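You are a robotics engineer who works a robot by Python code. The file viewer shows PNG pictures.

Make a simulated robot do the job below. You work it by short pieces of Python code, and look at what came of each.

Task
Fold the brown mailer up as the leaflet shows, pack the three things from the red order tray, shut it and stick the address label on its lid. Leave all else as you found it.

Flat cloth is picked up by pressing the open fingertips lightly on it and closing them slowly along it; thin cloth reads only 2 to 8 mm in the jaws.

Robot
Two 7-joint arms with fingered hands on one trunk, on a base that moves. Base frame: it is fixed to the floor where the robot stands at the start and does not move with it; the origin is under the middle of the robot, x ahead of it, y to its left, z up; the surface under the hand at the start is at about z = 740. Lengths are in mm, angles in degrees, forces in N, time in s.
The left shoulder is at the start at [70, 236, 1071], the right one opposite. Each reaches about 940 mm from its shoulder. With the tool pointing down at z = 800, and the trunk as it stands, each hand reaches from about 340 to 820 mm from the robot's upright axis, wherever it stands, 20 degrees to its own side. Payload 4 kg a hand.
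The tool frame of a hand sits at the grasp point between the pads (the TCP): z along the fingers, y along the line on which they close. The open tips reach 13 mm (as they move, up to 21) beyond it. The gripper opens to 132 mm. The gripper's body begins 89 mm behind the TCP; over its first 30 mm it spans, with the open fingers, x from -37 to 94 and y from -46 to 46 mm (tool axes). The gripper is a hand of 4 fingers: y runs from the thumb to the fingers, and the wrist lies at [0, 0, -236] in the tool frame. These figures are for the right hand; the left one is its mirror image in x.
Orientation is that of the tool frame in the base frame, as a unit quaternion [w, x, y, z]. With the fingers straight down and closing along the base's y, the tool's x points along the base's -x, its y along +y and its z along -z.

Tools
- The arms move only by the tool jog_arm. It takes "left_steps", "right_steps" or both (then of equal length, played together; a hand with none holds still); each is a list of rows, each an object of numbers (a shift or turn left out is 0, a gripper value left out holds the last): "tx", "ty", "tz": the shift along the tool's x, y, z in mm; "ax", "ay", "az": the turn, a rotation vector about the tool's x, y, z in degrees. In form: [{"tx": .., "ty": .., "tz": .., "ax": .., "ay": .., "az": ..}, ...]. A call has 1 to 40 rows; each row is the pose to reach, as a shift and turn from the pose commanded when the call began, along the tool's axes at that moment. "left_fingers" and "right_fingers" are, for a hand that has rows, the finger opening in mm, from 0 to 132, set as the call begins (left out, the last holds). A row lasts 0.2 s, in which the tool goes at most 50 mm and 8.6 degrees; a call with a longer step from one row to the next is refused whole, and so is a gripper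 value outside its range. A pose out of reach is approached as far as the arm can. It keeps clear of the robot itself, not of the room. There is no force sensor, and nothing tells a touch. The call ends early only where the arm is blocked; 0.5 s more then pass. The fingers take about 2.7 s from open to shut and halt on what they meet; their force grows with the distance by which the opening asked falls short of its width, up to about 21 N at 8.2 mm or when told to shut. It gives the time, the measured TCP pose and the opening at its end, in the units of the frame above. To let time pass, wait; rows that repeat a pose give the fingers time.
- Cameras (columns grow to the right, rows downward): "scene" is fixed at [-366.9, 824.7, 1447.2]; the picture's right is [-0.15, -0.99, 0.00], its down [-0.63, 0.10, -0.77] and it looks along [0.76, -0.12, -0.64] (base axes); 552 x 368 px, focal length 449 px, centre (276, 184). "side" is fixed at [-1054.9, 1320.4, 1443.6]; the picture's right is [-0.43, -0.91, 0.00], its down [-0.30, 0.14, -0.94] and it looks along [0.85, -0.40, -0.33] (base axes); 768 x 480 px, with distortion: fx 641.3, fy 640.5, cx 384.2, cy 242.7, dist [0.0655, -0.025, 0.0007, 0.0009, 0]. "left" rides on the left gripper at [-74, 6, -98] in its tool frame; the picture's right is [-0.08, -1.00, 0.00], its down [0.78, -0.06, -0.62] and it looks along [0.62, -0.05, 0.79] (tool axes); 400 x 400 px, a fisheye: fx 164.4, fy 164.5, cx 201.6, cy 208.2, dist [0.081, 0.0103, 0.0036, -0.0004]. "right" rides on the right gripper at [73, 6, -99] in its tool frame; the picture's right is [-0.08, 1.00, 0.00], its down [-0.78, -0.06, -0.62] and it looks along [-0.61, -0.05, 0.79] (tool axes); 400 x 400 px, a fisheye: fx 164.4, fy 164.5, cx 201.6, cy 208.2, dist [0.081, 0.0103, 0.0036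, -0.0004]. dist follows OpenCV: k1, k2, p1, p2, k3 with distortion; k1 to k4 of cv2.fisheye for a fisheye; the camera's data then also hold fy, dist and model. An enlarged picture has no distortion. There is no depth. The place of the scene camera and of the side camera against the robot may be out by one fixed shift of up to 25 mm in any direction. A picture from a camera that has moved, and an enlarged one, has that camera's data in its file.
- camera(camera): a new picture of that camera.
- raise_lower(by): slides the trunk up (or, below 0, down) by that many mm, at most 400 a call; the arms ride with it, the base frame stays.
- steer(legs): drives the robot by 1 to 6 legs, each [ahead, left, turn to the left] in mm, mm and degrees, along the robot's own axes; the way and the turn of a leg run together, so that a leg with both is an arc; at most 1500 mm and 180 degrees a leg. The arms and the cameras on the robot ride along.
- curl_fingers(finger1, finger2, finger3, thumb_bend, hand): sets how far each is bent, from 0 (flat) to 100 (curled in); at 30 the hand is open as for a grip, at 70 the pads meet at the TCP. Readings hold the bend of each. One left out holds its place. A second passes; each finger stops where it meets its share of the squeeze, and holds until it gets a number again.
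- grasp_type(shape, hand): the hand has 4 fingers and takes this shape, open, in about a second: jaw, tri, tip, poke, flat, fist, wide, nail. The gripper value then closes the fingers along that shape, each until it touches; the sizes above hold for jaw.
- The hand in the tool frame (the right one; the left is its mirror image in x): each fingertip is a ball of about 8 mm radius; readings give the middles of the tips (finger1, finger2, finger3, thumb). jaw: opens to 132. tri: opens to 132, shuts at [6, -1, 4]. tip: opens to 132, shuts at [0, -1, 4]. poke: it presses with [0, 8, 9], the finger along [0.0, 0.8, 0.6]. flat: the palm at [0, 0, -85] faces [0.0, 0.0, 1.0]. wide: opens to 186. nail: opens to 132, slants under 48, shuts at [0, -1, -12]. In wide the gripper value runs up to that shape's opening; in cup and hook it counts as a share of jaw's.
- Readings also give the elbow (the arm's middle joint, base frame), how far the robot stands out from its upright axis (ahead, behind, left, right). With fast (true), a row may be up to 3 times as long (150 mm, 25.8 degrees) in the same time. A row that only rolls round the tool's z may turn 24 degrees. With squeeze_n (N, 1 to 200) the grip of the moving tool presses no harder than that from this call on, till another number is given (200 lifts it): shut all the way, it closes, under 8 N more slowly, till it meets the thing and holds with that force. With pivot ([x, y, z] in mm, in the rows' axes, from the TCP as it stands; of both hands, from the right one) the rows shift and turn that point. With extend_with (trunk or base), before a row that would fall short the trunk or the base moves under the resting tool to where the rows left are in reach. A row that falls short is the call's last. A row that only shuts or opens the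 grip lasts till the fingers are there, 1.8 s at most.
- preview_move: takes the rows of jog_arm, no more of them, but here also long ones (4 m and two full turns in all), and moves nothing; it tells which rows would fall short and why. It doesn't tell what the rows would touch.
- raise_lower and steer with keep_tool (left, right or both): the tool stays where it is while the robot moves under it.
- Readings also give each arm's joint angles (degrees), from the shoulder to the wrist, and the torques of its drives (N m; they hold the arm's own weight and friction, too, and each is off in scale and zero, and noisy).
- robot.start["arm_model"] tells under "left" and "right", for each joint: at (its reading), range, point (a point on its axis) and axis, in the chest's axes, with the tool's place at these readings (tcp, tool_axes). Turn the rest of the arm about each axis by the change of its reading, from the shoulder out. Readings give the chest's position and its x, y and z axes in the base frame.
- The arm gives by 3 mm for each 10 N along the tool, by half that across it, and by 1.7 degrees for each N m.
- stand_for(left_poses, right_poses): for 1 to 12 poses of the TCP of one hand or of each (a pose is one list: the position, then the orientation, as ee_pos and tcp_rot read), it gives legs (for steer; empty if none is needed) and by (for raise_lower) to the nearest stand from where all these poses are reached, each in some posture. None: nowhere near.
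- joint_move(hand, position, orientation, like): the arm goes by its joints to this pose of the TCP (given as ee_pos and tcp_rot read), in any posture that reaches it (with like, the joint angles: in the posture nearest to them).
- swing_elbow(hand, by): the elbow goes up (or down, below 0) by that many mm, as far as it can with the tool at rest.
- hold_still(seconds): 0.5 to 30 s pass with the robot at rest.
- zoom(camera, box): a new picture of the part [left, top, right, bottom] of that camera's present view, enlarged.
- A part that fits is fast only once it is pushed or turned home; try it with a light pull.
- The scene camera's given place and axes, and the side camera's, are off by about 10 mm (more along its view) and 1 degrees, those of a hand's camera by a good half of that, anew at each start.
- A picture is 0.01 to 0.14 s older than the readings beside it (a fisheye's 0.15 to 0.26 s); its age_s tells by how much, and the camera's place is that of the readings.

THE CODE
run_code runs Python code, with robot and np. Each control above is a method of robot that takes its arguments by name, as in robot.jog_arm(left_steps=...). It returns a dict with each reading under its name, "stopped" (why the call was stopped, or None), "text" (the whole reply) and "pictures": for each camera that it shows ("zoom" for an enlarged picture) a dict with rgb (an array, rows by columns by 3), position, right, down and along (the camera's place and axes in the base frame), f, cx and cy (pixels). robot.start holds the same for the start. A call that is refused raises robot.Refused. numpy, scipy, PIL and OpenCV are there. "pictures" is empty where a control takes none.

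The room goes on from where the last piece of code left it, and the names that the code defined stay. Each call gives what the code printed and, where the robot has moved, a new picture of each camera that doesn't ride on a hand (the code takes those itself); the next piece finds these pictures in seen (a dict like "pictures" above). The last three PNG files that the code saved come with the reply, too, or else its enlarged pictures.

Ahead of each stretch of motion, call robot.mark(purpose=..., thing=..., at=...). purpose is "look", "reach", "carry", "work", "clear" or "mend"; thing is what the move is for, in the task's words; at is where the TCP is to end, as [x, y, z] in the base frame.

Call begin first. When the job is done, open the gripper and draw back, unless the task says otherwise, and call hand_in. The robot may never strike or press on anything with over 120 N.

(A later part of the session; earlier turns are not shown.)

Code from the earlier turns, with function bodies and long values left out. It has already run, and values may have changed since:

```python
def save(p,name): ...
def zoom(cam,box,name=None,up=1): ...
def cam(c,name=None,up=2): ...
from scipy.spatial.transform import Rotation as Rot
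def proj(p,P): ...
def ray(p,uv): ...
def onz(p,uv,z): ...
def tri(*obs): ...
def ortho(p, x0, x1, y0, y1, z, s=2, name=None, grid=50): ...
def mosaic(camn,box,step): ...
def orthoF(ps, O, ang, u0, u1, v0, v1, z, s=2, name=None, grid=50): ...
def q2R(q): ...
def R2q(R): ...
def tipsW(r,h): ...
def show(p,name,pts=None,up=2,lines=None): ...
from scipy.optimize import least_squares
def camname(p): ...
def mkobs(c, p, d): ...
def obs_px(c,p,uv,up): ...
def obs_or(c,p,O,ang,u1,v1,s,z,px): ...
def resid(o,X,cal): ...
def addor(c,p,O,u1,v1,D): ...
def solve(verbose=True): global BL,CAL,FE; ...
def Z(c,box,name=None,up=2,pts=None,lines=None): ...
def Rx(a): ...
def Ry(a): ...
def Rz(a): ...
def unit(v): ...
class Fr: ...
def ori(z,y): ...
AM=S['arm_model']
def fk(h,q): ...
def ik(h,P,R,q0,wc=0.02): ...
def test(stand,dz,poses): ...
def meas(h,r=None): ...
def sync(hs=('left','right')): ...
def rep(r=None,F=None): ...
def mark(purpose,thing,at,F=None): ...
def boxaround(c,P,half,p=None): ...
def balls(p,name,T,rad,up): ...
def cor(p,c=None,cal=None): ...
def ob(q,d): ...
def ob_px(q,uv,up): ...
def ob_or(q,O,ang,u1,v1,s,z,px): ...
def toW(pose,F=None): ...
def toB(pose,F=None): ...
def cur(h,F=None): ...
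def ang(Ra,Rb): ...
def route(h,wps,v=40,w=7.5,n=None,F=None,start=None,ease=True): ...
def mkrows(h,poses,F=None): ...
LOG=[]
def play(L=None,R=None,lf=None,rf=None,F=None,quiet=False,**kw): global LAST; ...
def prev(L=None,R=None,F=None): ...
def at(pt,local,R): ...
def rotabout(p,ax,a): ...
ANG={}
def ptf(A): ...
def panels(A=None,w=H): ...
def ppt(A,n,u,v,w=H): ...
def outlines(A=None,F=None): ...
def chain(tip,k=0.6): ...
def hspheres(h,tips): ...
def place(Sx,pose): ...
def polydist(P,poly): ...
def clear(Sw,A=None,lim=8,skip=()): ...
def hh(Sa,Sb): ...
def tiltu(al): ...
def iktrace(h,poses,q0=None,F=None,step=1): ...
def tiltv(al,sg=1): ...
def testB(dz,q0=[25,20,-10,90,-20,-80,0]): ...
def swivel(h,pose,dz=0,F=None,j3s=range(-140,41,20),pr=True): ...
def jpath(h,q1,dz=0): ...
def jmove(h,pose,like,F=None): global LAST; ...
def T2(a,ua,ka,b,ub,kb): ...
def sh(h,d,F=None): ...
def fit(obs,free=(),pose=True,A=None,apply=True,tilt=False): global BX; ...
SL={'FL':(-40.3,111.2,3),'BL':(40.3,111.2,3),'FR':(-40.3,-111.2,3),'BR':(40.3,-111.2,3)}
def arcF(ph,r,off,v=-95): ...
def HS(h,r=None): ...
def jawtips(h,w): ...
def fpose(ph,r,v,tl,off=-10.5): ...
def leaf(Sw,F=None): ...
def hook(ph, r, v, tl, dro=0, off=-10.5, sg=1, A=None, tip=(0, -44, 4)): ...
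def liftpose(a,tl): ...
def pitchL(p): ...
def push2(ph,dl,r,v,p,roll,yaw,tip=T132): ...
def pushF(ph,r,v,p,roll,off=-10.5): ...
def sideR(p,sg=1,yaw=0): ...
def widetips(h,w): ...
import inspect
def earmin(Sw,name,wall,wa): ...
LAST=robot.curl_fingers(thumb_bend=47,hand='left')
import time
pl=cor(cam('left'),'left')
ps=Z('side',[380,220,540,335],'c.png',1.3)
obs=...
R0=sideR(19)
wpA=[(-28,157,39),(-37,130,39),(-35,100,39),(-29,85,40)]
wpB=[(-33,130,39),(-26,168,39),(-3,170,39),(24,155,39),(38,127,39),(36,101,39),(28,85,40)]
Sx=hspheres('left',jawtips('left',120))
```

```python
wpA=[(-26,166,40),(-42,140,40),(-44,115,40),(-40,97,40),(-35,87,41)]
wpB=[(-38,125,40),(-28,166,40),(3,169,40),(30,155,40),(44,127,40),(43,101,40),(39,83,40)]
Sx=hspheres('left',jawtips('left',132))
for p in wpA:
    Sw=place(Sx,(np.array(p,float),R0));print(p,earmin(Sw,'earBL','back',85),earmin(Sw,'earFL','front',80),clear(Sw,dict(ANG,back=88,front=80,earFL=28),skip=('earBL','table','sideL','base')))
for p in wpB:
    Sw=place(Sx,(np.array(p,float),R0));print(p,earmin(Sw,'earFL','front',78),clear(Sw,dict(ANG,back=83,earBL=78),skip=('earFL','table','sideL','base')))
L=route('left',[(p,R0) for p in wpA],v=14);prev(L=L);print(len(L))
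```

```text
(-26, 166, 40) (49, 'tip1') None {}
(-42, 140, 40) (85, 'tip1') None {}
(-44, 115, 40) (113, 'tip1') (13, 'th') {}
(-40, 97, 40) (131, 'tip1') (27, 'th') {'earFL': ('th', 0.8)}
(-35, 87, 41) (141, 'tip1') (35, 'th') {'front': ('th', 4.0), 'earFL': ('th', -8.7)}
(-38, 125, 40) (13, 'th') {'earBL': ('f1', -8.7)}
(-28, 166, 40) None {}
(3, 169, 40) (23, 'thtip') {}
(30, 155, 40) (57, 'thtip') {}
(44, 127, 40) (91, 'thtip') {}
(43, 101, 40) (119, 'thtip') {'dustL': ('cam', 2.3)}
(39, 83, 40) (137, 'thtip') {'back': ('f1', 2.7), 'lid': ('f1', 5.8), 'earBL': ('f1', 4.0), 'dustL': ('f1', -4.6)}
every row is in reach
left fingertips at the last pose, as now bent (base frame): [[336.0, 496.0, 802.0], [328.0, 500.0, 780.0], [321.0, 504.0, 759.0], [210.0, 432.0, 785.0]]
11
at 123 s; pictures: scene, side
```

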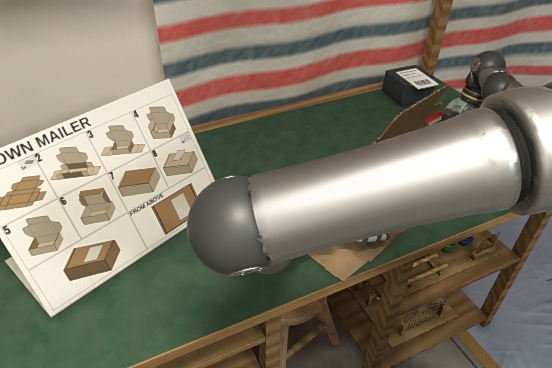

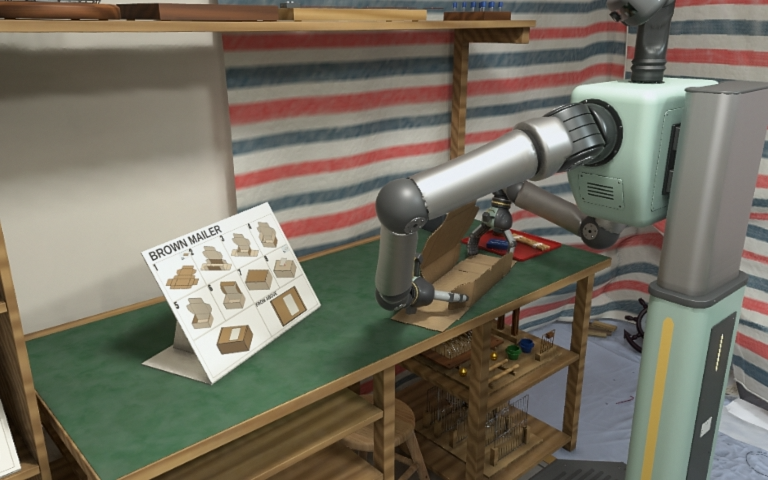

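```python
L=route('left',[((-8,166,40),R0)]+[(p,R0) for p in wpA],v=12)
mark('work','back left ear of the mailer',wpA[-1])
play(L=L,lf=132);print(LAST['left_bend'],LAST['left_shape'])
pl=cor(cam('left'),'left');show(pl,'b.png',None,2)
ps=Z('side',[380,220,540,335],'c.png',1.3)
```

```text
left tcp [-35.8  87.5  41. ] err [-0.8  0.5  0. ] [ 0.  -0.1  0.1] w 132.9 q [  53   65 -113  106   14   23  137] elb [-111.  550.  375.]
   tips [[39.7, 75.8, 61.7], [38.1, 82.9, 39.9], [37.7, 90.7, 18.6], [-112.2, 84.1, 39.6]]
right tcp [   2.5 -233.1   17.8] err [ 0.7 -3.6 11.6] [-0.5  0.4  0.7] w 95.1 q [  20   -9    5   88   18 -110  -34] elb [-327. -139.  175.]
   tips [[59.6, -212.9, 20.7], [58.5, -234.6, 15.4], [59.0, -256.7, 10.0], [-55.7, -229.5, 11.6]]
[28.0, 30.0, 29.0, 29.0] wide
at 126 s; pictures: scene, side, b.png, c.png
```

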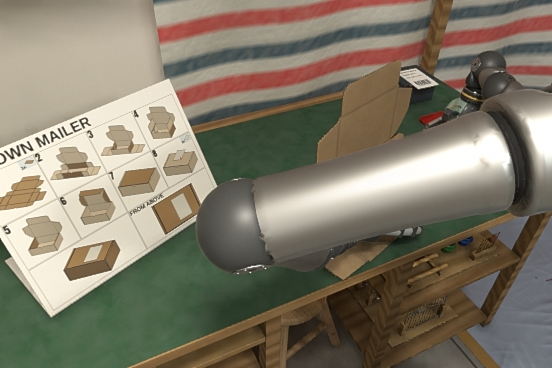

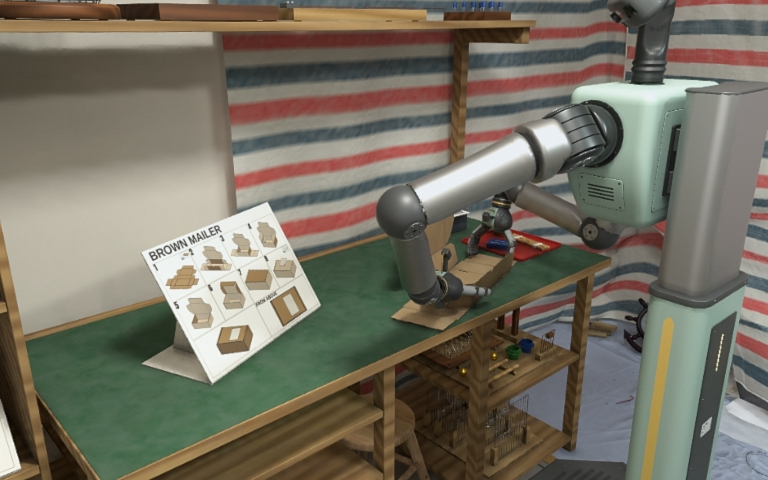

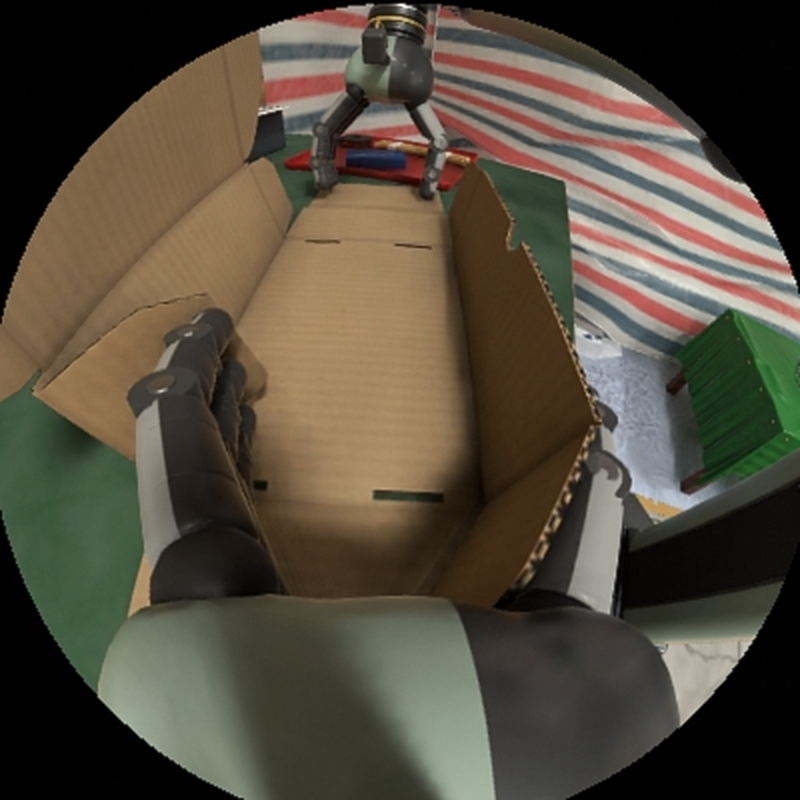

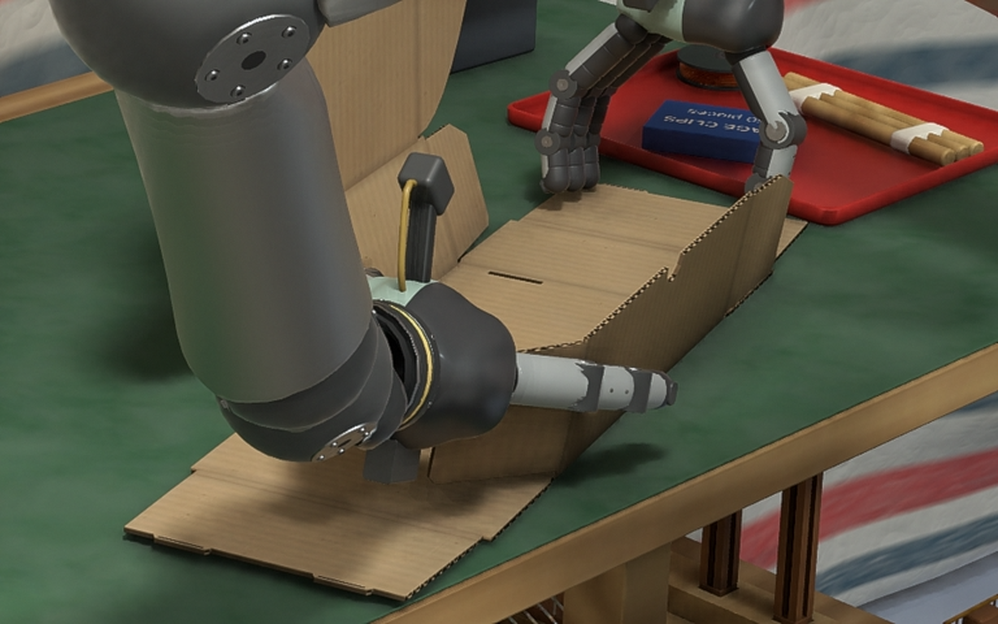

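```python
obs=[(ps,(125,530),1.3,'innerL',(70.3,271.4,3)),(ps,(808,223),1.3,'innerR',(-70.3,-271.4,3)),(ps,(516,278),1.3,'base',SL['BR']),
(ps,(585,341),1.3,'front',(-149.5,115,1.5)),(ps,(421,139),1.3,'back',(149.5,-115,1.5)),
(pl,(409,496),2,'base',SL['FL']),(pl,(35,390),2,'back',(149.5,115,1.5)),(pl,(207,294),2,'earBL',(133,186,1.5)),(pl,(137,310),2,'earBL',(145.5,162,1.5)),
(pl,(598,424),2,'front',(-149.5,115,1.5))]
_=fit(obs,free=('front','back','earBL'),apply=False)
```

```text
res [1.7 0.9 0.7 0.5 1.5 0.8 0.8 0.6 1.  0.7]
box in table frame [-53.6 -19.8   0. ] 18.42  {'front': 80.1, 'back': 71.7, 'earBL': 133.1}
at 126 s; pictures: none, as the robot has not moved
```

```python
L=route('left',[((-34,82,41),R0)],v=10,ease=False)
L+=route('left',[((-39,125,40),R0),((-30,164,40),R0),((-12,171,40),R0)],v=24,start=L[-1])
L+=route('left',[((5,168,40),R0),((30,154,40),R0),((43,127,40),R0),((42,101,40),R0),((37,79,40),R0)],v=13,start=L[-1])
print(len(L))
mark('work','front left ear of the mailer',(37,79,40))
play(L=L);print(LAST['left_bend'],LAST['left_shape'])
pl=cor(cam('left'),'left');show(pl,'b.png',None,2)
ps=Z('side',[380,220,540,335],'c.png',1.3)
```

```text
19
left tcp [36.4 79.2 40. ] err [-0.6  0.2  0. ] [0.  0.1 0.3] w 131.5 q [  56   60 -110   95   12   29  143] elb [-88. 526. 370.]
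   tips [[111.1, 67.3, 60.1], [110.3, 75.0, 38.7], [110.4, 81.0, 15.9], [-37.7, 74.5, 38.7]]
right tcp [   3.  -233.1   18.1] err [ 1.2 -3.6 11.9] [-0.5  0.2  0.4] w 95.7 q [  20   -9    5   88   18 -110  -34] elb [-327. -141.  177.]
   tips [[60.2, -213.1, 21.3], [59.0, -234.9, 16.0], [58.3, -257.6, 10.7], [-55.2, -229.2, 11.7]]
[29.0, 30.0, 30.0, 30.0] wide
at 130 s; pictures: scene, side, b.png, c.png
```

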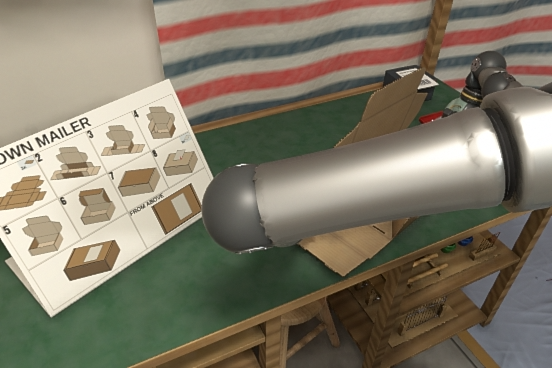

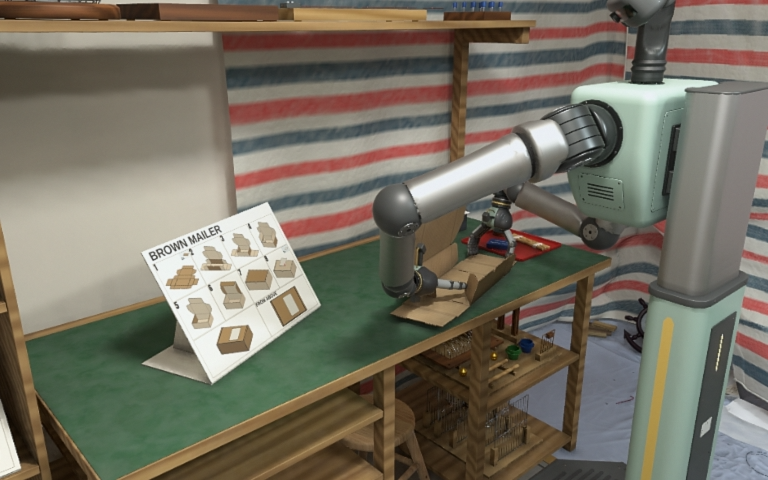

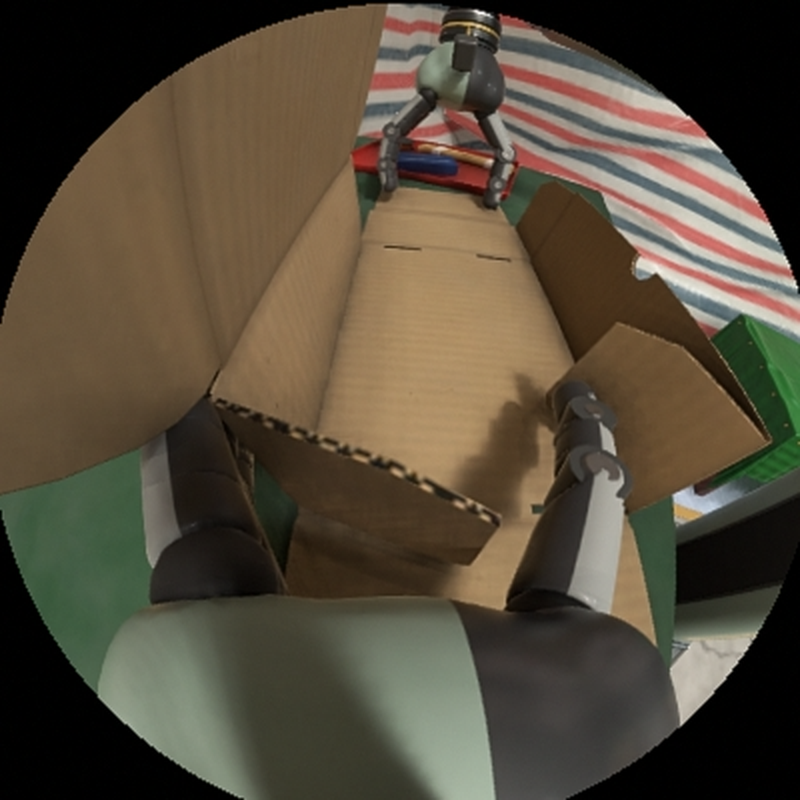

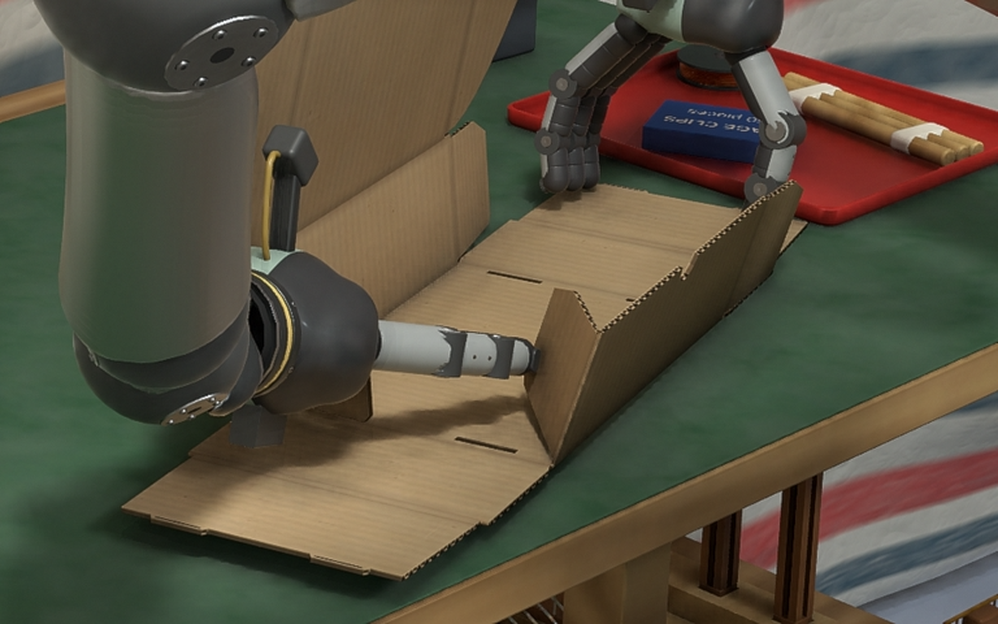

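```python
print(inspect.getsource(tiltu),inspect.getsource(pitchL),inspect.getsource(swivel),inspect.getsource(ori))
print([ (j['range']) for j in robot.start['arm_model']['left']['joints']] if 'joints' in robot.start['arm_model']['left'] else robot.start['arm_model']['left'])
ANG.update(front=72,back=82,earFL=72,earBL=72)
L1=route('left',[((36,120,40),R0),((25,185,46),R0)],v=28)
def wallpt(r,a,v): return np.array([-76-r*np.cos(np.radians(a)),v,1.5+r*np.sin(np.radians(a))])
RP=tiltu(25)
pp=wallpt(52,74,20)
L2=route('left',[((-25,195,85),sideR(30)),((-95,110,135),Rot.from_matrix(RP).as_matrix()@Rx(0)),(pp-RP[:,2]*55,RP),(pp-RP[:,2]*4,RP)],v=35,start=L1[-1])
iktrace('left',L1+L2,step=2)
for i,ps_ in enumerate(L2):
    w=max(50,132-10*i)
    print(i,ps_[0].round(0),clear(place(hspheres('left',jawtips('left',w)),ps_),lim=12))
```

```text
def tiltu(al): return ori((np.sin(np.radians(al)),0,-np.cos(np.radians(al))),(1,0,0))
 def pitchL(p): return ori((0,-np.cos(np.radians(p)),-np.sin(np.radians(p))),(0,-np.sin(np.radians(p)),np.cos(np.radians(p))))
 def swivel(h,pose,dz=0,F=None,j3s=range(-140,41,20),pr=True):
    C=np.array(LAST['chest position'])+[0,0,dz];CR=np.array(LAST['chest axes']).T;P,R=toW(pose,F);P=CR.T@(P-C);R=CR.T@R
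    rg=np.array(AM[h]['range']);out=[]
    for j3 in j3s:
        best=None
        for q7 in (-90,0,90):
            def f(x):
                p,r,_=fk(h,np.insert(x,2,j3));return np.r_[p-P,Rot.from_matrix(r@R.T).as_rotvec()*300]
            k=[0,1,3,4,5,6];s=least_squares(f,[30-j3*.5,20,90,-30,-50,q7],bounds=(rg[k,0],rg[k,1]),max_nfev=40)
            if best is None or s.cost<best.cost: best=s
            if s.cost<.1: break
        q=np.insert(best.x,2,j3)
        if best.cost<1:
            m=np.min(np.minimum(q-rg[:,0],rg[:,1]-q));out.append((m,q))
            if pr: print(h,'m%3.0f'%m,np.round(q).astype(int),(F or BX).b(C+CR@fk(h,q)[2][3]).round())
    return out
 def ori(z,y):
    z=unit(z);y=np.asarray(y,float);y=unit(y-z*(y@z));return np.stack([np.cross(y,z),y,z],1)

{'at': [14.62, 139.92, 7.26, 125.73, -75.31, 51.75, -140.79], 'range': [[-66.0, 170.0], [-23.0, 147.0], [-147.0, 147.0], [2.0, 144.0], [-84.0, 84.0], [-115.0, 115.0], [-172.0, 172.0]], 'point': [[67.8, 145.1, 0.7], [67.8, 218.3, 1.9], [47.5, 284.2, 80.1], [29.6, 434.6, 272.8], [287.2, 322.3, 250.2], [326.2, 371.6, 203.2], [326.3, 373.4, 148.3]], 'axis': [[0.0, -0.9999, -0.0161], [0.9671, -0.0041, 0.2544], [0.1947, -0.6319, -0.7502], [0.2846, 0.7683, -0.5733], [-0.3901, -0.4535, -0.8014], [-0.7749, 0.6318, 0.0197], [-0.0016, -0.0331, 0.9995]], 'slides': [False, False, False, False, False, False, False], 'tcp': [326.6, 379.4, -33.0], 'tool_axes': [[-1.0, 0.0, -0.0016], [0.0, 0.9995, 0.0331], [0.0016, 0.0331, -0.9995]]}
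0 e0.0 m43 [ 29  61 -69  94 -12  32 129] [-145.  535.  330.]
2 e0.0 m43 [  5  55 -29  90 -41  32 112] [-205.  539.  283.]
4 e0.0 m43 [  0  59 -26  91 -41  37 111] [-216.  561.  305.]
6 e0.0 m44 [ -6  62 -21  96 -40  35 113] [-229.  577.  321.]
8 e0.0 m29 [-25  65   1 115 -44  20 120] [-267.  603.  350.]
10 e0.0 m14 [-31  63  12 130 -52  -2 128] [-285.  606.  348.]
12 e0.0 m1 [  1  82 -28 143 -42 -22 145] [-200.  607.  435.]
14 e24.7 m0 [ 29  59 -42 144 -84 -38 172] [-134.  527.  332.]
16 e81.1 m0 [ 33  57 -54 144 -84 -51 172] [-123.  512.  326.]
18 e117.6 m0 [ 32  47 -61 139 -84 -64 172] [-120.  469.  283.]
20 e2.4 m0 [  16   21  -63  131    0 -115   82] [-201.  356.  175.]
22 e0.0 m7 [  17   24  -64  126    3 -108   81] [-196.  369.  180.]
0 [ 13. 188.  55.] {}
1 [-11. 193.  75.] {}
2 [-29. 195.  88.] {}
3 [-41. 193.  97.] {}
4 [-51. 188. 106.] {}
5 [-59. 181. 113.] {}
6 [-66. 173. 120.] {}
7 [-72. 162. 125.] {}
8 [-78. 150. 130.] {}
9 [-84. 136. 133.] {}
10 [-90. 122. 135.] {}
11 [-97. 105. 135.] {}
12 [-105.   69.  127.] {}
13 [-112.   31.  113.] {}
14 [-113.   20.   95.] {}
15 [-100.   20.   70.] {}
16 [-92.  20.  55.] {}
at 130 s; pictures: none, as the robot has not moved
```

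```python
for al in (10,18,25):
    print(al);_=swivel('left',(pp,tiltu(al)),j3s=range(-130,-30,20))
RP=tiltu(16)
L2=route('left',[((-10,185,85),sideR(26)),((-45,110,120),sideR(48)),((-80,45,118),Ry(-8)@sideR(76)),(pp-RP[:,2]*35,RP),(pp-RP[:,2]*4,RP)],v=35,start=L1[-1])
for i,ps_ in enumerate(L2):
    w=max(50,132-10*i)
    print(i,ps_[0].round(0),clear(place(hspheres('left',jawtips('left',w)),ps_),lim=12))
r=prev(L=L1+L2)
```

```text
10
left m 17 [ 103    4 -130  120  -55  -14 -142] [-11. 183. 548.]
left m  6 [  85   15 -110  118  -78  -23 -149] [  6. 241. 450.]
left m  2 [   9   15  -50  122   20 -113   51] [-243.  333.  156.]
18
left m 17 [ 102   -1 -130  122  -62  -22 -133] [-23. 150. 540.]
left m  1 [  38   25  -90  122   61 -114   48] [-107.  339.  232.]
left m  5 [  22   24  -70  123   33 -110   57] [-174.  359.  189.]
left m  6 [   7   17  -50  124    0 -109   70] [-251.  348.  156.]
25
left m 14 [  99   -7 -130  122  -70  -27 -123] [-36. 120. 524.]
left m  1 [  52   22 -110  122   69 -114   57] [-60. 310. 279.]
left m  6 [  36   27  -90  124   41 -109   66] [-113.  354.  230.]
left m  8 [  21   25  -70  125   12 -107   77] [-177.  370.  190.]
left m  7 [   7   18  -50  125  -21 -108   90] [-250.  354.  158.]
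0 [ 14. 185.  58.] {}
1 [ -5. 185.  80.] {}
2 [-21. 176.  97.] {}
3 [-32. 147. 112.] {}
4 [-43. 116. 120.] {}
5 [-52.  95. 120.] {}
6 [-61.  78. 120.] {}
7 [-70.  62. 119.] {}
8 [-78.  47. 118.] {}
9 [-89.  33. 111.] {}
10 [-99.  21.  93.] {}
11 [-97.  20.  70.] {}
12 [-91.  20.  55.] {}
left hand would fall short: row 14, 15, 16, 17, 18, 19 (row 14: joint 7 at its end (1 is at the shoulder); short by 17.0 mm and 7.0 degrees; another posture of the arm reaches the last pose; with extend_with the robot looks for a place from which the rows are in reach)
left fingertips at the last pose, as now bent (base frame): [[347.0, 413.0, 813.0], [333.0, 432.0, 813.0], [320.0, 451.0, 812.0], [216.0, 349.0, 773.0]]
at 130 s; pictures: scene, side
```

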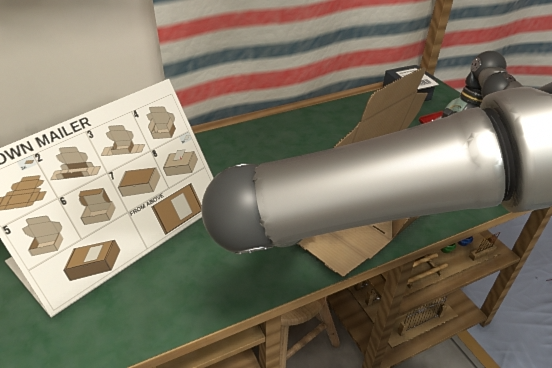

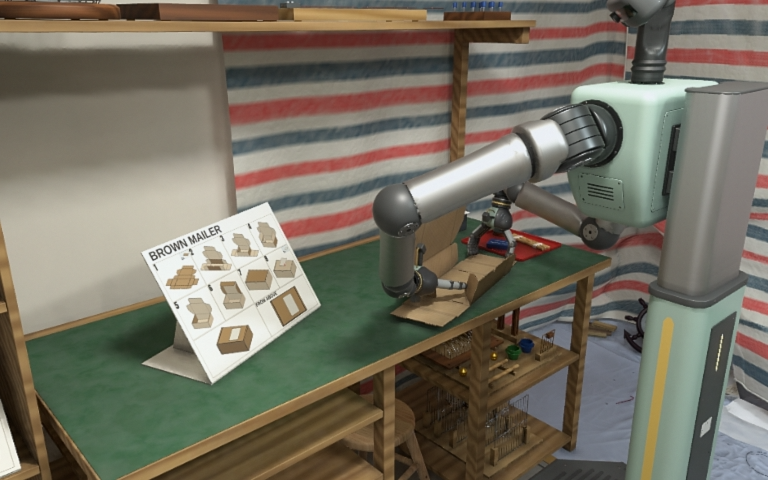

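```python
def tiltn(al): return ori((np.sin(np.radians(al)),0,-np.cos(np.radians(al))),(-1,0,0))
for al in (10,18):
    print(al);_=swivel('left',(pp,tiltn(al)),j3s=range(-140,-80,10))
RP=tiltn(15)
L2=route('left',[((0,200,95),sideR(27)@Rz(25)),((-35,150,150),sideR(46)@Rz(85)),((-75,70,150),Ry(-8)@sideR(72)@Rz(150)),(pp-RP[:,2]*50,RP),(pp-RP[:,2]*4,RP)],v=35,start=L1[-1])
for i,ps_ in enumerate(L2):
    w=max(50,132-10*i)
    print(i,ps_[0].round(0),clear(place(hspheres('left',jawtips('left',w)),ps_),lim=12))
r=prev(L=L1+L2)
```

```text
10
left m  7 [ 112   -5 -140  121  -41  -11   43] [-42. 139. 595.]
left m 17 [ 103    4 -130  120  -55  -14   38] [-11. 183. 548.]
left m 17 [  94   11 -120  119  -67  -18   34] [  3. 216. 499.]
left m  6 [  85   15 -110  118  -78  -23   31] [  6. 241. 450.]
18
left m  7 [ 112  -12 -140  123  -46  -18   52] [-63. 102. 591.]
left m 17 [ 102   -1 -130  122  -62  -22   47] [-23. 150. 540.]
left m  9 [  92    6 -120  120  -75  -27   44] [ -4. 187. 486.]
left m  1 [  38   25  -90  122   61 -114 -132] [-107.  339.  232.]
0 [ 22. 188.  52.] {}
1 [ 15. 193.  66.] {}
2 [  8. 198.  80.] {}
3 [  2. 200.  92.] {}
4 [ -3. 199. 101.] {}
5 [ -8. 197. 110.] {}
6 [-13. 192. 119.] {}
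7 [-17. 186. 128.] {}
8 [-20. 179. 135.] {}
9 [-24. 172. 141.] {}
10 [-28. 164. 146.] {}
11 [-32. 156. 149.] {}
12 [-35. 149. 150.] {}
13 [-39. 142. 150.] {}
14 [-43. 135. 150.] {}
15 [-47. 128. 150.] {}
16 [-51. 120. 150.] {}
17 [-54. 112. 150.] {}
18 [-58. 104. 150.] {}
19 [-62.  96. 150.] {}
20 [-66.  87. 150.] {}
21 [-71.  78. 150.] {}
22 [-75.  69. 150.] {}
23 [-82.  58. 147.] {}
24 [-89.  45. 140.] {}
25 [-96.  32. 129.] {}
26 [-101.   23.  115.] {}
27 [-103.   20.   98.] {}
28 [-96.  20.  71.] {}
29 [-91.  20.  55.] {}
left hand would fall short: row 33, 34, 35, 36 (row 33: the arm would meet the robot's body; short by 4.0 mm and 82.0 degrees; another posture of the arm reaches the last pose; with extend_with the robot looks for a place from which the rows are in reach)
left fingertips at the last pose, as now bent (base frame): [[204.0, 368.0, 774.0], [217.0, 350.0, 774.0], [230.0, 331.0, 773.0], [334.0, 433.0, 813.0]]
at 130 s; pictures: scene, side
```

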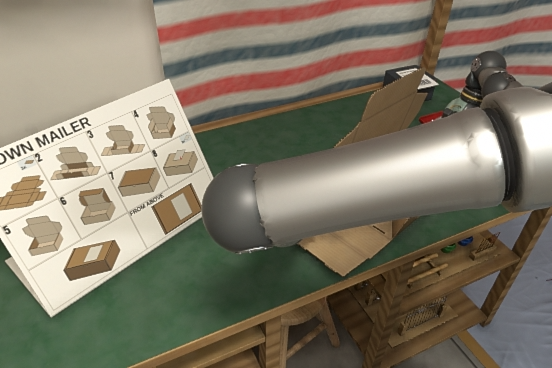

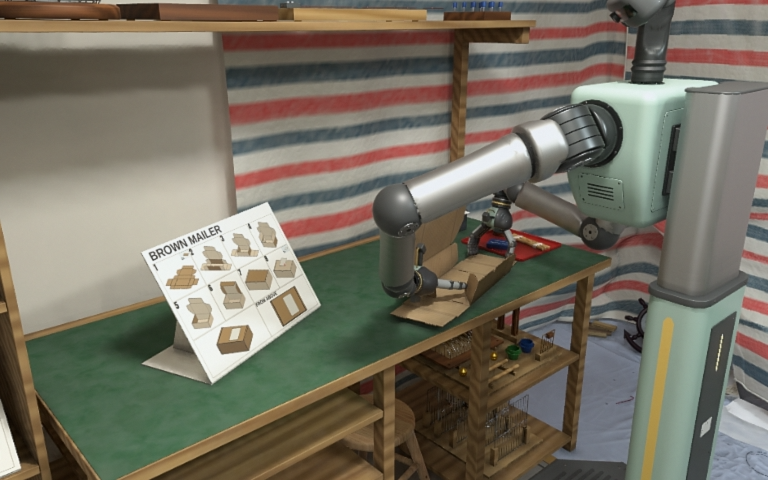

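```python
def chestCR(): return np.array(LAST['chest position']),np.array(LAST['chest axes']).T
def solveq(h,pose,q0,F=None):
    C,CR=chestCR();P,R=toW(pose,F);P=CR.T@(P-C);R=CR.T@R;rg=np.array(AM[h]['range']);q0=np.clip(np.array(q0,float),rg[:,0]+1,rg[:,1]-1)
    def f(q):
        p,r,_=fk(h,q);return np.r_[p-P,Rot.from_matrix(r@R.T).as_rotvec()*300,(q-q0)*.02]
    s=least_squares(f,q0,bounds=(rg[:,0],rg[:,1]));return s.x,np.linalg.norm(s.fun[:6])
def fkB(h,q,F=None):
    C,CR=chestCR();p,r,J=fk(h,q);return toB((C+CR@p,CR@r),F)
def jsim(h,q0,q1,w=132,n=10,A=None,lim=15,other=None):
    for t in np.linspace(0,1,n+1):
        ps_=fkB(h,np.array(q0)*(1-t)+np.array(q1)*t);Sw=place(hspheres(h,jawtips(h,w)),ps_)
        print('%.1f'%t,ps_[0].round(0),ps_[1][:,2].round(2),clear(Sw,A,lim=lim),hh(Sw,other) if other is not None else '')
RP=Rx(-8)@tiltn(14)
print(RP[:,2])
hov=(pp-RP[:,2]*62,RP)
pa=(np.array([0,190,135.]),sideR(30))
qa,e=solveq('left',pa,LAST['left_joint angles']);print(qa.round(),e)
qb,e=solveq('left',hov,[100,5,-130,125,-50,-20,45]);print(qb.round(),e)
qc,e=solveq('left',(pp,RP),qb);print(qc.round(),e)
jsim('left',qa,qb,w=70)
```

```text
[ 0.24 -0.14 -0.96]
[  65.   88. -103.  116.  -14.   29.  138.] 0.005902386747704662
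[ 111.    9. -128.  134.  -55.  -22.   47.] 0.0016106166520960363
[ 103.    7. -133.  126.  -50.  -27.   40.] 0.0023120646057612796
0.0 [  0. 190. 135.] [ 0.   -0.87 -0.5 ] {} 
0.1 [-21. 133. 129.] [-0.1  -0.84 -0.53] {} 
0.2 [-48.  85. 125.] [-0.19 -0.79 -0.58] {} 
0.3 [-76.  49. 122.] [-0.26 -0.72 -0.64] {} 
0.4 [-103.   24.  118.] [-0.3  -0.64 -0.71] {} 
0.5 [-125.   10.  112.] [-0.31 -0.53 -0.79] {} 
0.6 [-139.    6.  106.] [-0.27 -0.43 -0.86] {} 
0.7 [-144.    8.  101.] [-0.19 -0.33 -0.93] {'front': ('th', 12.9)} 
0.8 [-140.   14.   99.] [-0.07 -0.24 -0.97] {'front': ('thtip', 5.6)} 
0.9 [-126.   22.  102.] [ 0.08 -0.17 -0.98] {} 
1.0 [-105.   28.  111.] [ 0.24 -0.14 -0.96] {}
at 130 s; pictures: none, as the robot has not moved
```

```python
hov=(pp-RP[:,2]*80,RP)
pa=(np.array([5,178,135.]),sideR(28))
qa,e=solveq('left',pa,LAST['left_joint angles'])
qb,e=solveq('left',hov,[105,5,-130,130,-50,-20,45]);print(qb.round(),e)
jsim('left',qa,qb,w=70)
L1=route('left',[((40,125,41),R0),((33,178,60),sideR(21)),pa],v=32)
for p_ in L1: print(p_[0].round(0),clear(place(hspheres('left',jawtips('left',100)),p_),lim=8,skip=('earFL',)))
mark('clear','left ears of the mailer',pa[0])
play(L=L1,lf=70)
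```

```text
[ 115.    8. -127.  136.  -54.  -20.   49.] 0.0015717859517832933
0.0 [  5. 178. 135.] [ 0.   -0.88 -0.47] {'dustL': ('f1', 4.5)} 
0.1 [-18. 118. 134.] [-0.11 -0.86 -0.5 ] {} 
0.2 [-46.  69. 134.] [-0.2  -0.82 -0.54] {} 
0.3 [-77.  33. 134.] [-0.28 -0.75 -0.61] {} 
0.4 [-106.    9.  133.] [-0.32 -0.66 -0.68] {} 
0.5 [-130.   -4.  129.] [-0.32 -0.55 -0.77] {} 
0.6 [-146.   -6.  123.] [-0.28 -0.45 -0.85] {} 
0.7 [-151.   -1.  118.] [-0.2  -0.34 -0.92] {} 
0.8 [-147.    9.  116.] [-0.08 -0.25 -0.97] {} 
0.9 [-132.   20.  119.] [ 0.07 -0.18 -0.98] {} 
1.0 [-110.   31.  128.] [ 0.24 -0.14 -0.96] {} 
[38. 90. 40.] {'back': ('tip1', 2.6), 'lid': ('f1', 4.8), 'earBL': ('f1', 3.2), 'dustL': ('f1', -0.3)}
[ 40. 114.  41.] {'back': ('tip1', 4.0), 'earBL': ('f1', 5.6)}
[ 39. 145.  44.] {}
[ 35. 174.  55.] {}
[ 29. 178.  70.] {}
[ 20. 178.  94.] {'dustL': ('tip1', -2.1)}
[ 10. 178. 121.] {'dustL': ('f1', -6.3)}
[  5. 178. 135.] {'dustL': ('f1', -3.3)}
left tcp [  5.5 177.4 134.8] err [ 0.5 -0.6 -0.2] [-0.3  0.1 -0.1] w 85.9 q [  70   85 -108  117  -11   27  139] elb [-173.  612.  462.]
   tips [[73.2, 161.0, 152.6], [47.1, 171.2, 131.6], [47.7, 184.2, 111.7], [-43.3, 173.9, 132.6]]
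right tcp [   3.  -233.1   18.1] err [ 1.2 -3.6 11.9] [-0.5  0.2  0.4] w 95.4 q [  20   -9    5   88   18 -109  -34] elb [-327. -140.  176.]
   tips [[60.2, -213.1, 21.3], [59.0, -234.9, 16.0], [58.3, -257.6, 10.7], [-54.5, -227.9, 11.2]]
at 133 s; pictures: scene, side
```

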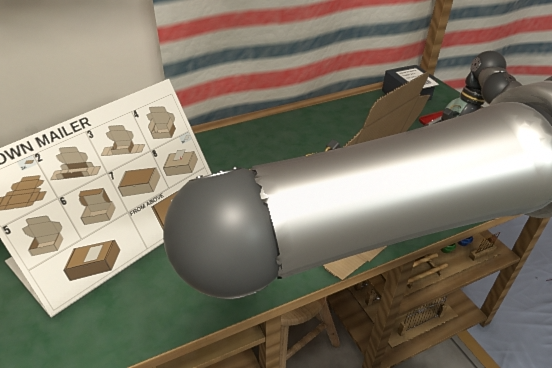

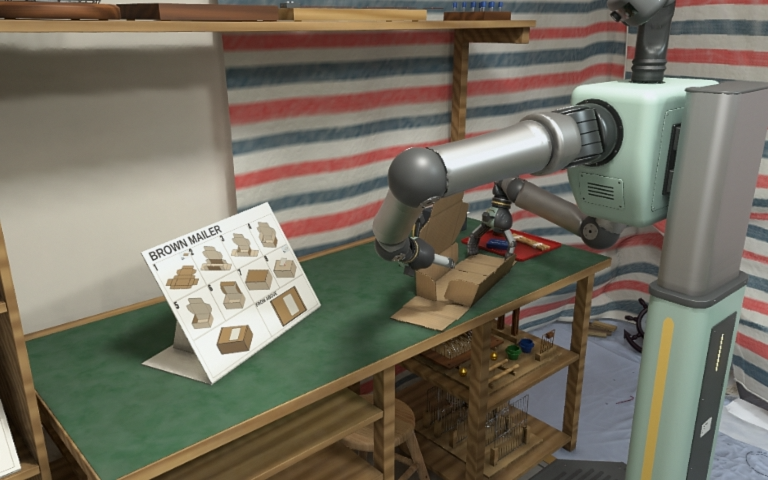

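```python
pl=cor(cam('left'),'left');show(pl,'b.png',None,2)
ps=Z('side',[380,200,540,335],'c.png',1.3)
```

```text
at 135 s; pictures: b.png, c.png
```

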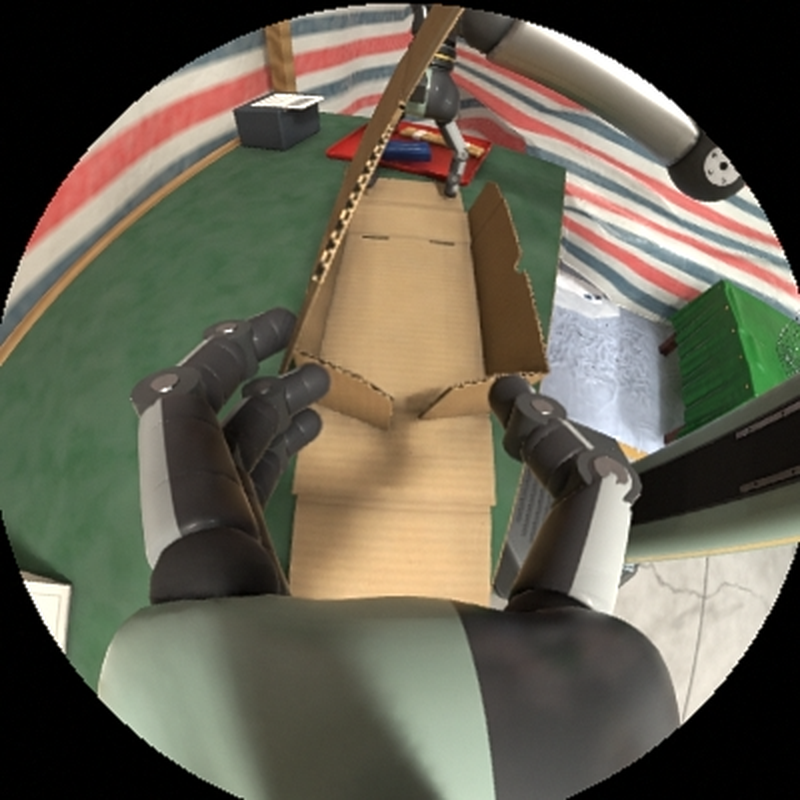

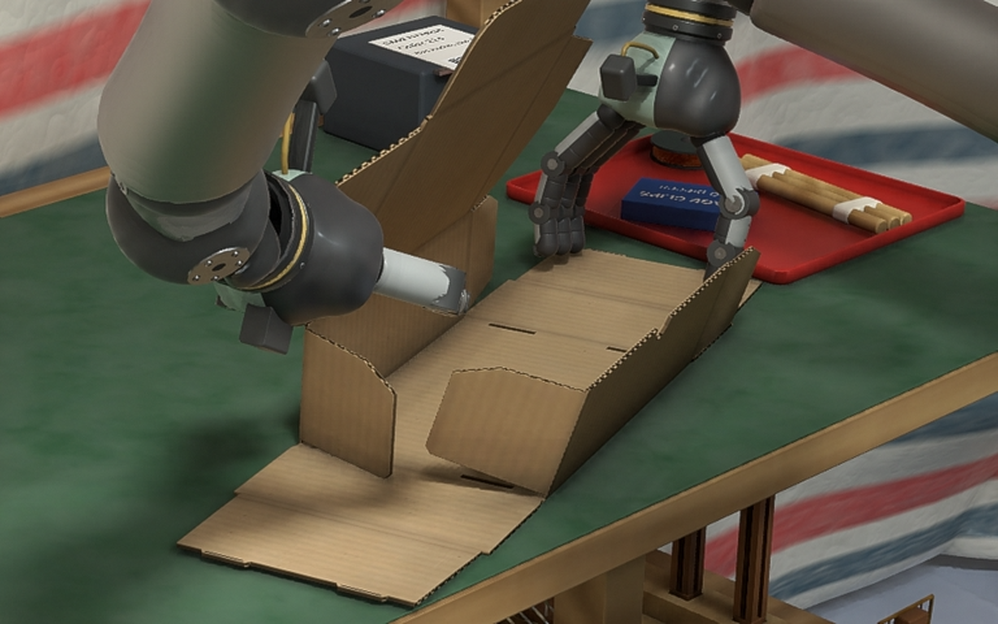

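```python
pa=(np.array([-28,200,140.]),sideR(30))
L=route('left',[((4,206,137),sideR(28)),pa],v=22)
mark('clear','dust flap of the mailer',pa[0])
play(L=L,lf=66)
jsim('left',LAST['left_joint angles'],qb,w=70)
```

```text
left tcp [-26.8 199.4 139.7] err [ 1.2 -0.6 -0.3] [-0.2 -0.   0.1] w 65.5 q [  68   91 -108  122  -14   25  136] elb [-206.  633.  474.]
   tips [[14.2, 183.0, 157.7], [13.9, 195.4, 137.5], [13.5, 206.3, 117.4], [-68.8, 195.4, 137.3]]
right tcp [   3.  -233.1   18.3] err [ 1.2 -3.6 12.1] [-0.5  0.2  0.4] w 95.8 q [  20   -9    5   88   18 -109  -34] elb [-327. -140.  176.]
   tips [[60.2, -213.1, 21.5], [59.0, -234.9, 16.2], [58.3, -257.6, 10.9], [-54.5, -227.9, 11.4]]
0.0 [-32. 191. 141.] [ 0.01 -0.86 -0.51] {} 
0.1 [-51. 136. 138.] [-0.1  -0.84 -0.54] {} 
0.2 [-73.  91. 137.] [-0.19 -0.79 -0.58] {} 
0.3 [-97.  57. 136.] [-0.27 -0.72 -0.64] {} 
0.4 [-120.   34.  133.] [-0.31 -0.63 -0.71] {} 
0.5 [-138.   21.  129.] [-0.31 -0.53 -0.79] {} 
0.6 [-149.   16.  124.] [-0.27 -0.43 -0.86] {} 
0.7 [-152.   17.  120.] [-0.18 -0.33 -0.93] {} 
0.8 [-145.   21.  119.] [-0.07 -0.24 -0.97] {} 
0.9 [-131.   27.  121.] [ 0.08 -0.17 -0.98] {} 
1.0 [-110.   31.  130.] [ 0.24 -0.14 -0.96] {}
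at 137 s; pictures: scene, side
```

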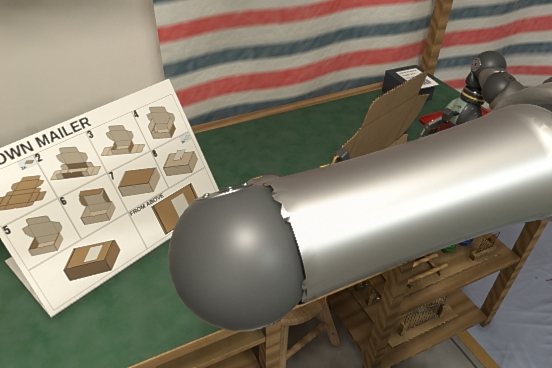

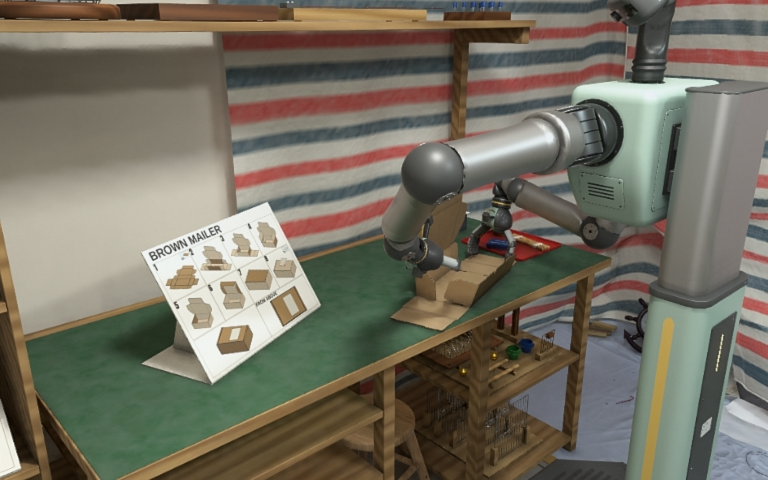

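```python
mark('reach','front wall of the mailer',pp)
jmove('left',hov,qb);rep()
pl=cor(cam('left'),'left');show(pl,'b.png',None,2)
ps=Z('side',[380,200,540,335],'c.png',1.3)
pc=Z('scene',[290,60,480,300],'a.png',1.3)
```

```text
left tcp [-110.3   30.3  129.7] err [-0.6 -0.6  1.4] [0. 0. 0.] w 65.6 q [ 114    6 -125  135  -56  -19   51] elb [-23. 210. 616.]
   tips [[-148.8, 51.6, 111.5], [-148.6, 28.3, 115.5], [-149.3, 5.4, 118.2], [-68.4, 30.9, 135.4]]
right tcp [   3.  -233.1   18.4] err [ 1.2 -3.6 12.2] [-0.4  0.2  0.4] w 96.2 q [  20   -9    5   88   18 -110  -34] elb [-329. -144.  176.]
   tips [[60.2, -213.1, 21.6], [59.0, -234.9, 16.2], [58.3, -257.6, 10.9], [-54.5, -227.9, 11.5]]
at 141 s; pictures: scene, side, b.png, c.png, a.png
```

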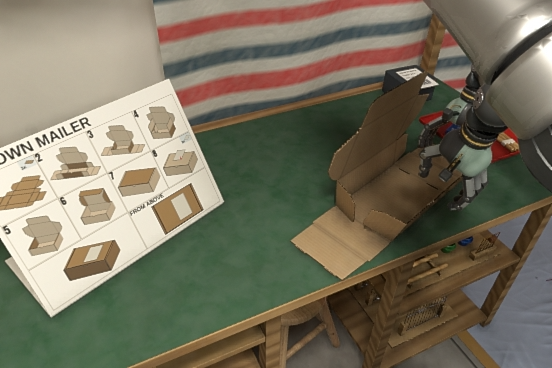

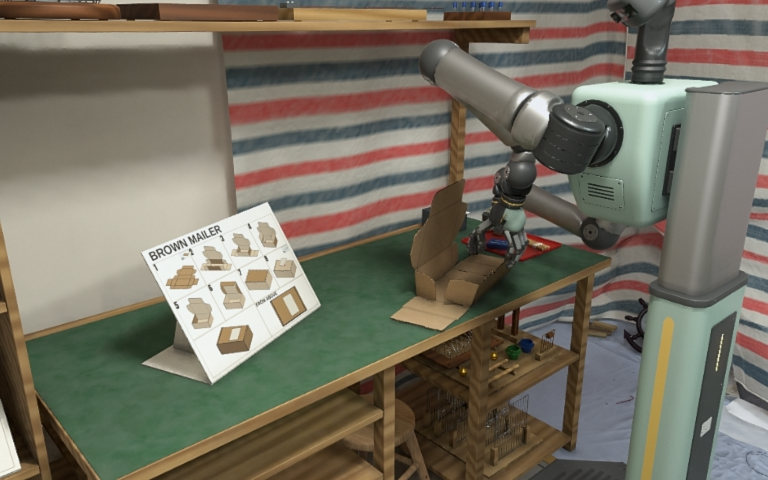

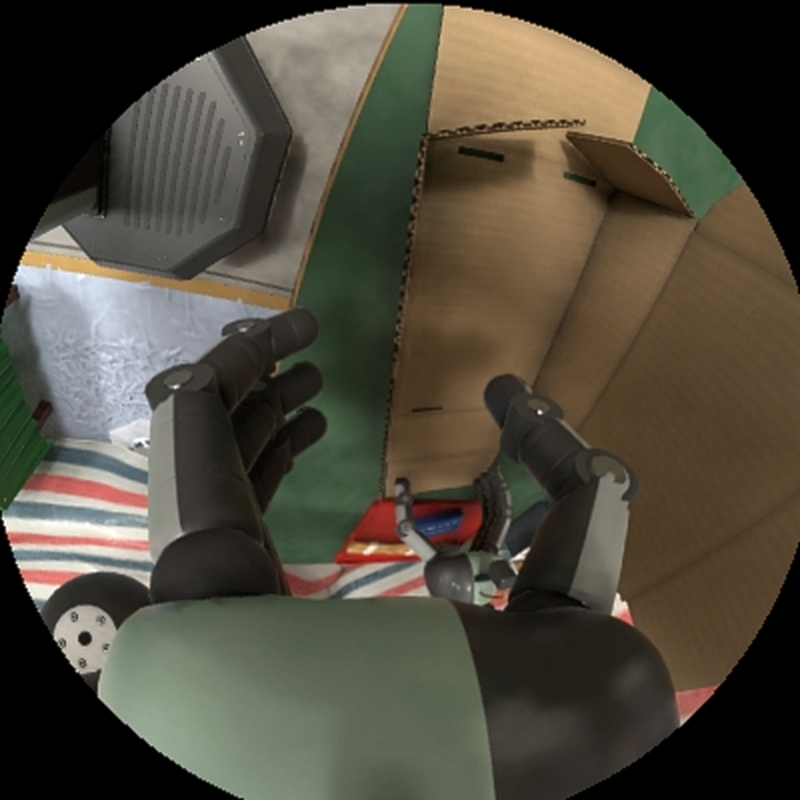

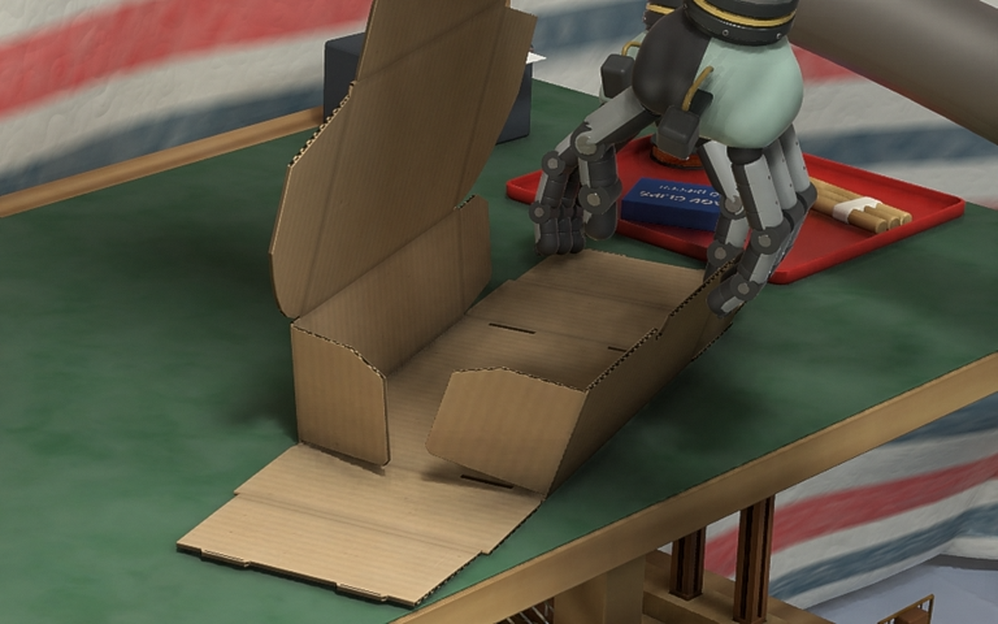

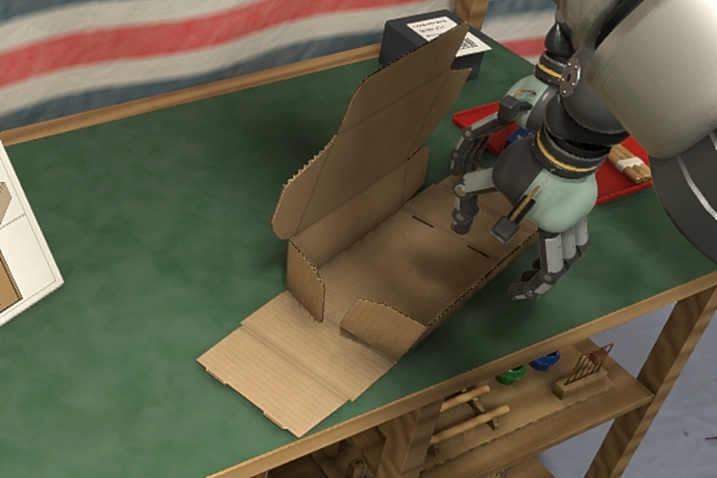

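```python
obs=[(ps,(416,603),1.3,'innerL',(-70.3,271.4,3)),(ps,(177,544),1.3,'innerL',(70.3,271.4,3)),(ps,(513,328),1.3,'base',SL['BR']),
(ps,(453,372),1.3,'earFL',(-133,186,1.5)),(ps,(587,392),1.3,'front',(-149.5,115,1.5)),(ps,(292,322),1.3,'back',(149.5,115,1.5)),(ps,(385,376),1.3,'earBL',(133,186,1.5)),(ps,(486,201),1.3,'earBR',(133,-186,1.5)),(ps,(456,208),1.3,'back',(149.5,-115,1.5)),
(ps,(289,165),1.3,'dustL',(270,172,1.5)),(ps,(356,83),1.3,'lid',(297,106,1.5)),(ps,(537,15),1.3,'dustR',(270,-172,1.5)),
(pl,(481,155),2,'base',SL['FL']),(pl,(427,409),2,'base',SL['FR']),(pl,(695,220),2,'back',(149.5,115,1.5)),(pl,(424,136),2,'front',(-149.5,115,1.5)),(pl,(584,123),2,'earFL',(-133,186,1.5)),(pl,(634,145),2,'earBL',(133,186,1.5)),
(pc,(300,437),1.3,'innerL',(-70.3,271.4,3)),(pc,(196,361),1.3,'innerL',(70.3,271.4,3)),(pc,(423,221),1.3,'base',SL['BR']),(pc,(479,251),1.3,'base',SL['FR'])]
fit(obs,free=('front','back','earFL','earBL','earBR','lid','dustL'))
rep()
```

```text
res [2.  1.8 0.5 1.7 1.3 2.2 1.9 0.6 2.1 0.3 3.9 0.8 3.7 4.4 2.5 2.2 1.8 1.5 2.6 1.6 2.1 1.9]
box in table frame [-53.8 -18.7   0. ] 18.23  {'front': 71.5, 'back': 84.8, 'earFL': 70.7, 'earBL': 70.6, 'earBR': -10.2, 'lid': 17.3, 'dustL': 0.2}
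left tcp [-111.1   27.3  129.7] err [-0.6 -0.6  1.4] [0. 0. 0.] w 65.6 q [ 114    6 -125  135  -56  -19   51] elb [-25. 208. 616.]
   tips [[-149.7, 48.4, 111.5], [-149.4, 25.1, 115.5], [-150.0, 2.2, 118.2], [-69.2, 28.1, 135.4]]
right tcp [   3.8 -235.4   18.4] err [ 1.2 -3.5 12.2] [-0.4  0.2  0.4] w 96.2 q [  20   -9    5   88   18 -110  -34] elb [-328. -148.  176.]
   tips [[60.8, -215.1, 21.6], [59.8, -236.9, 16.2], [59.2, -259.6, 10.9], [-53.7, -230.6, 11.5]]
at 141 s; pictures: none, as the robot has not moved
```

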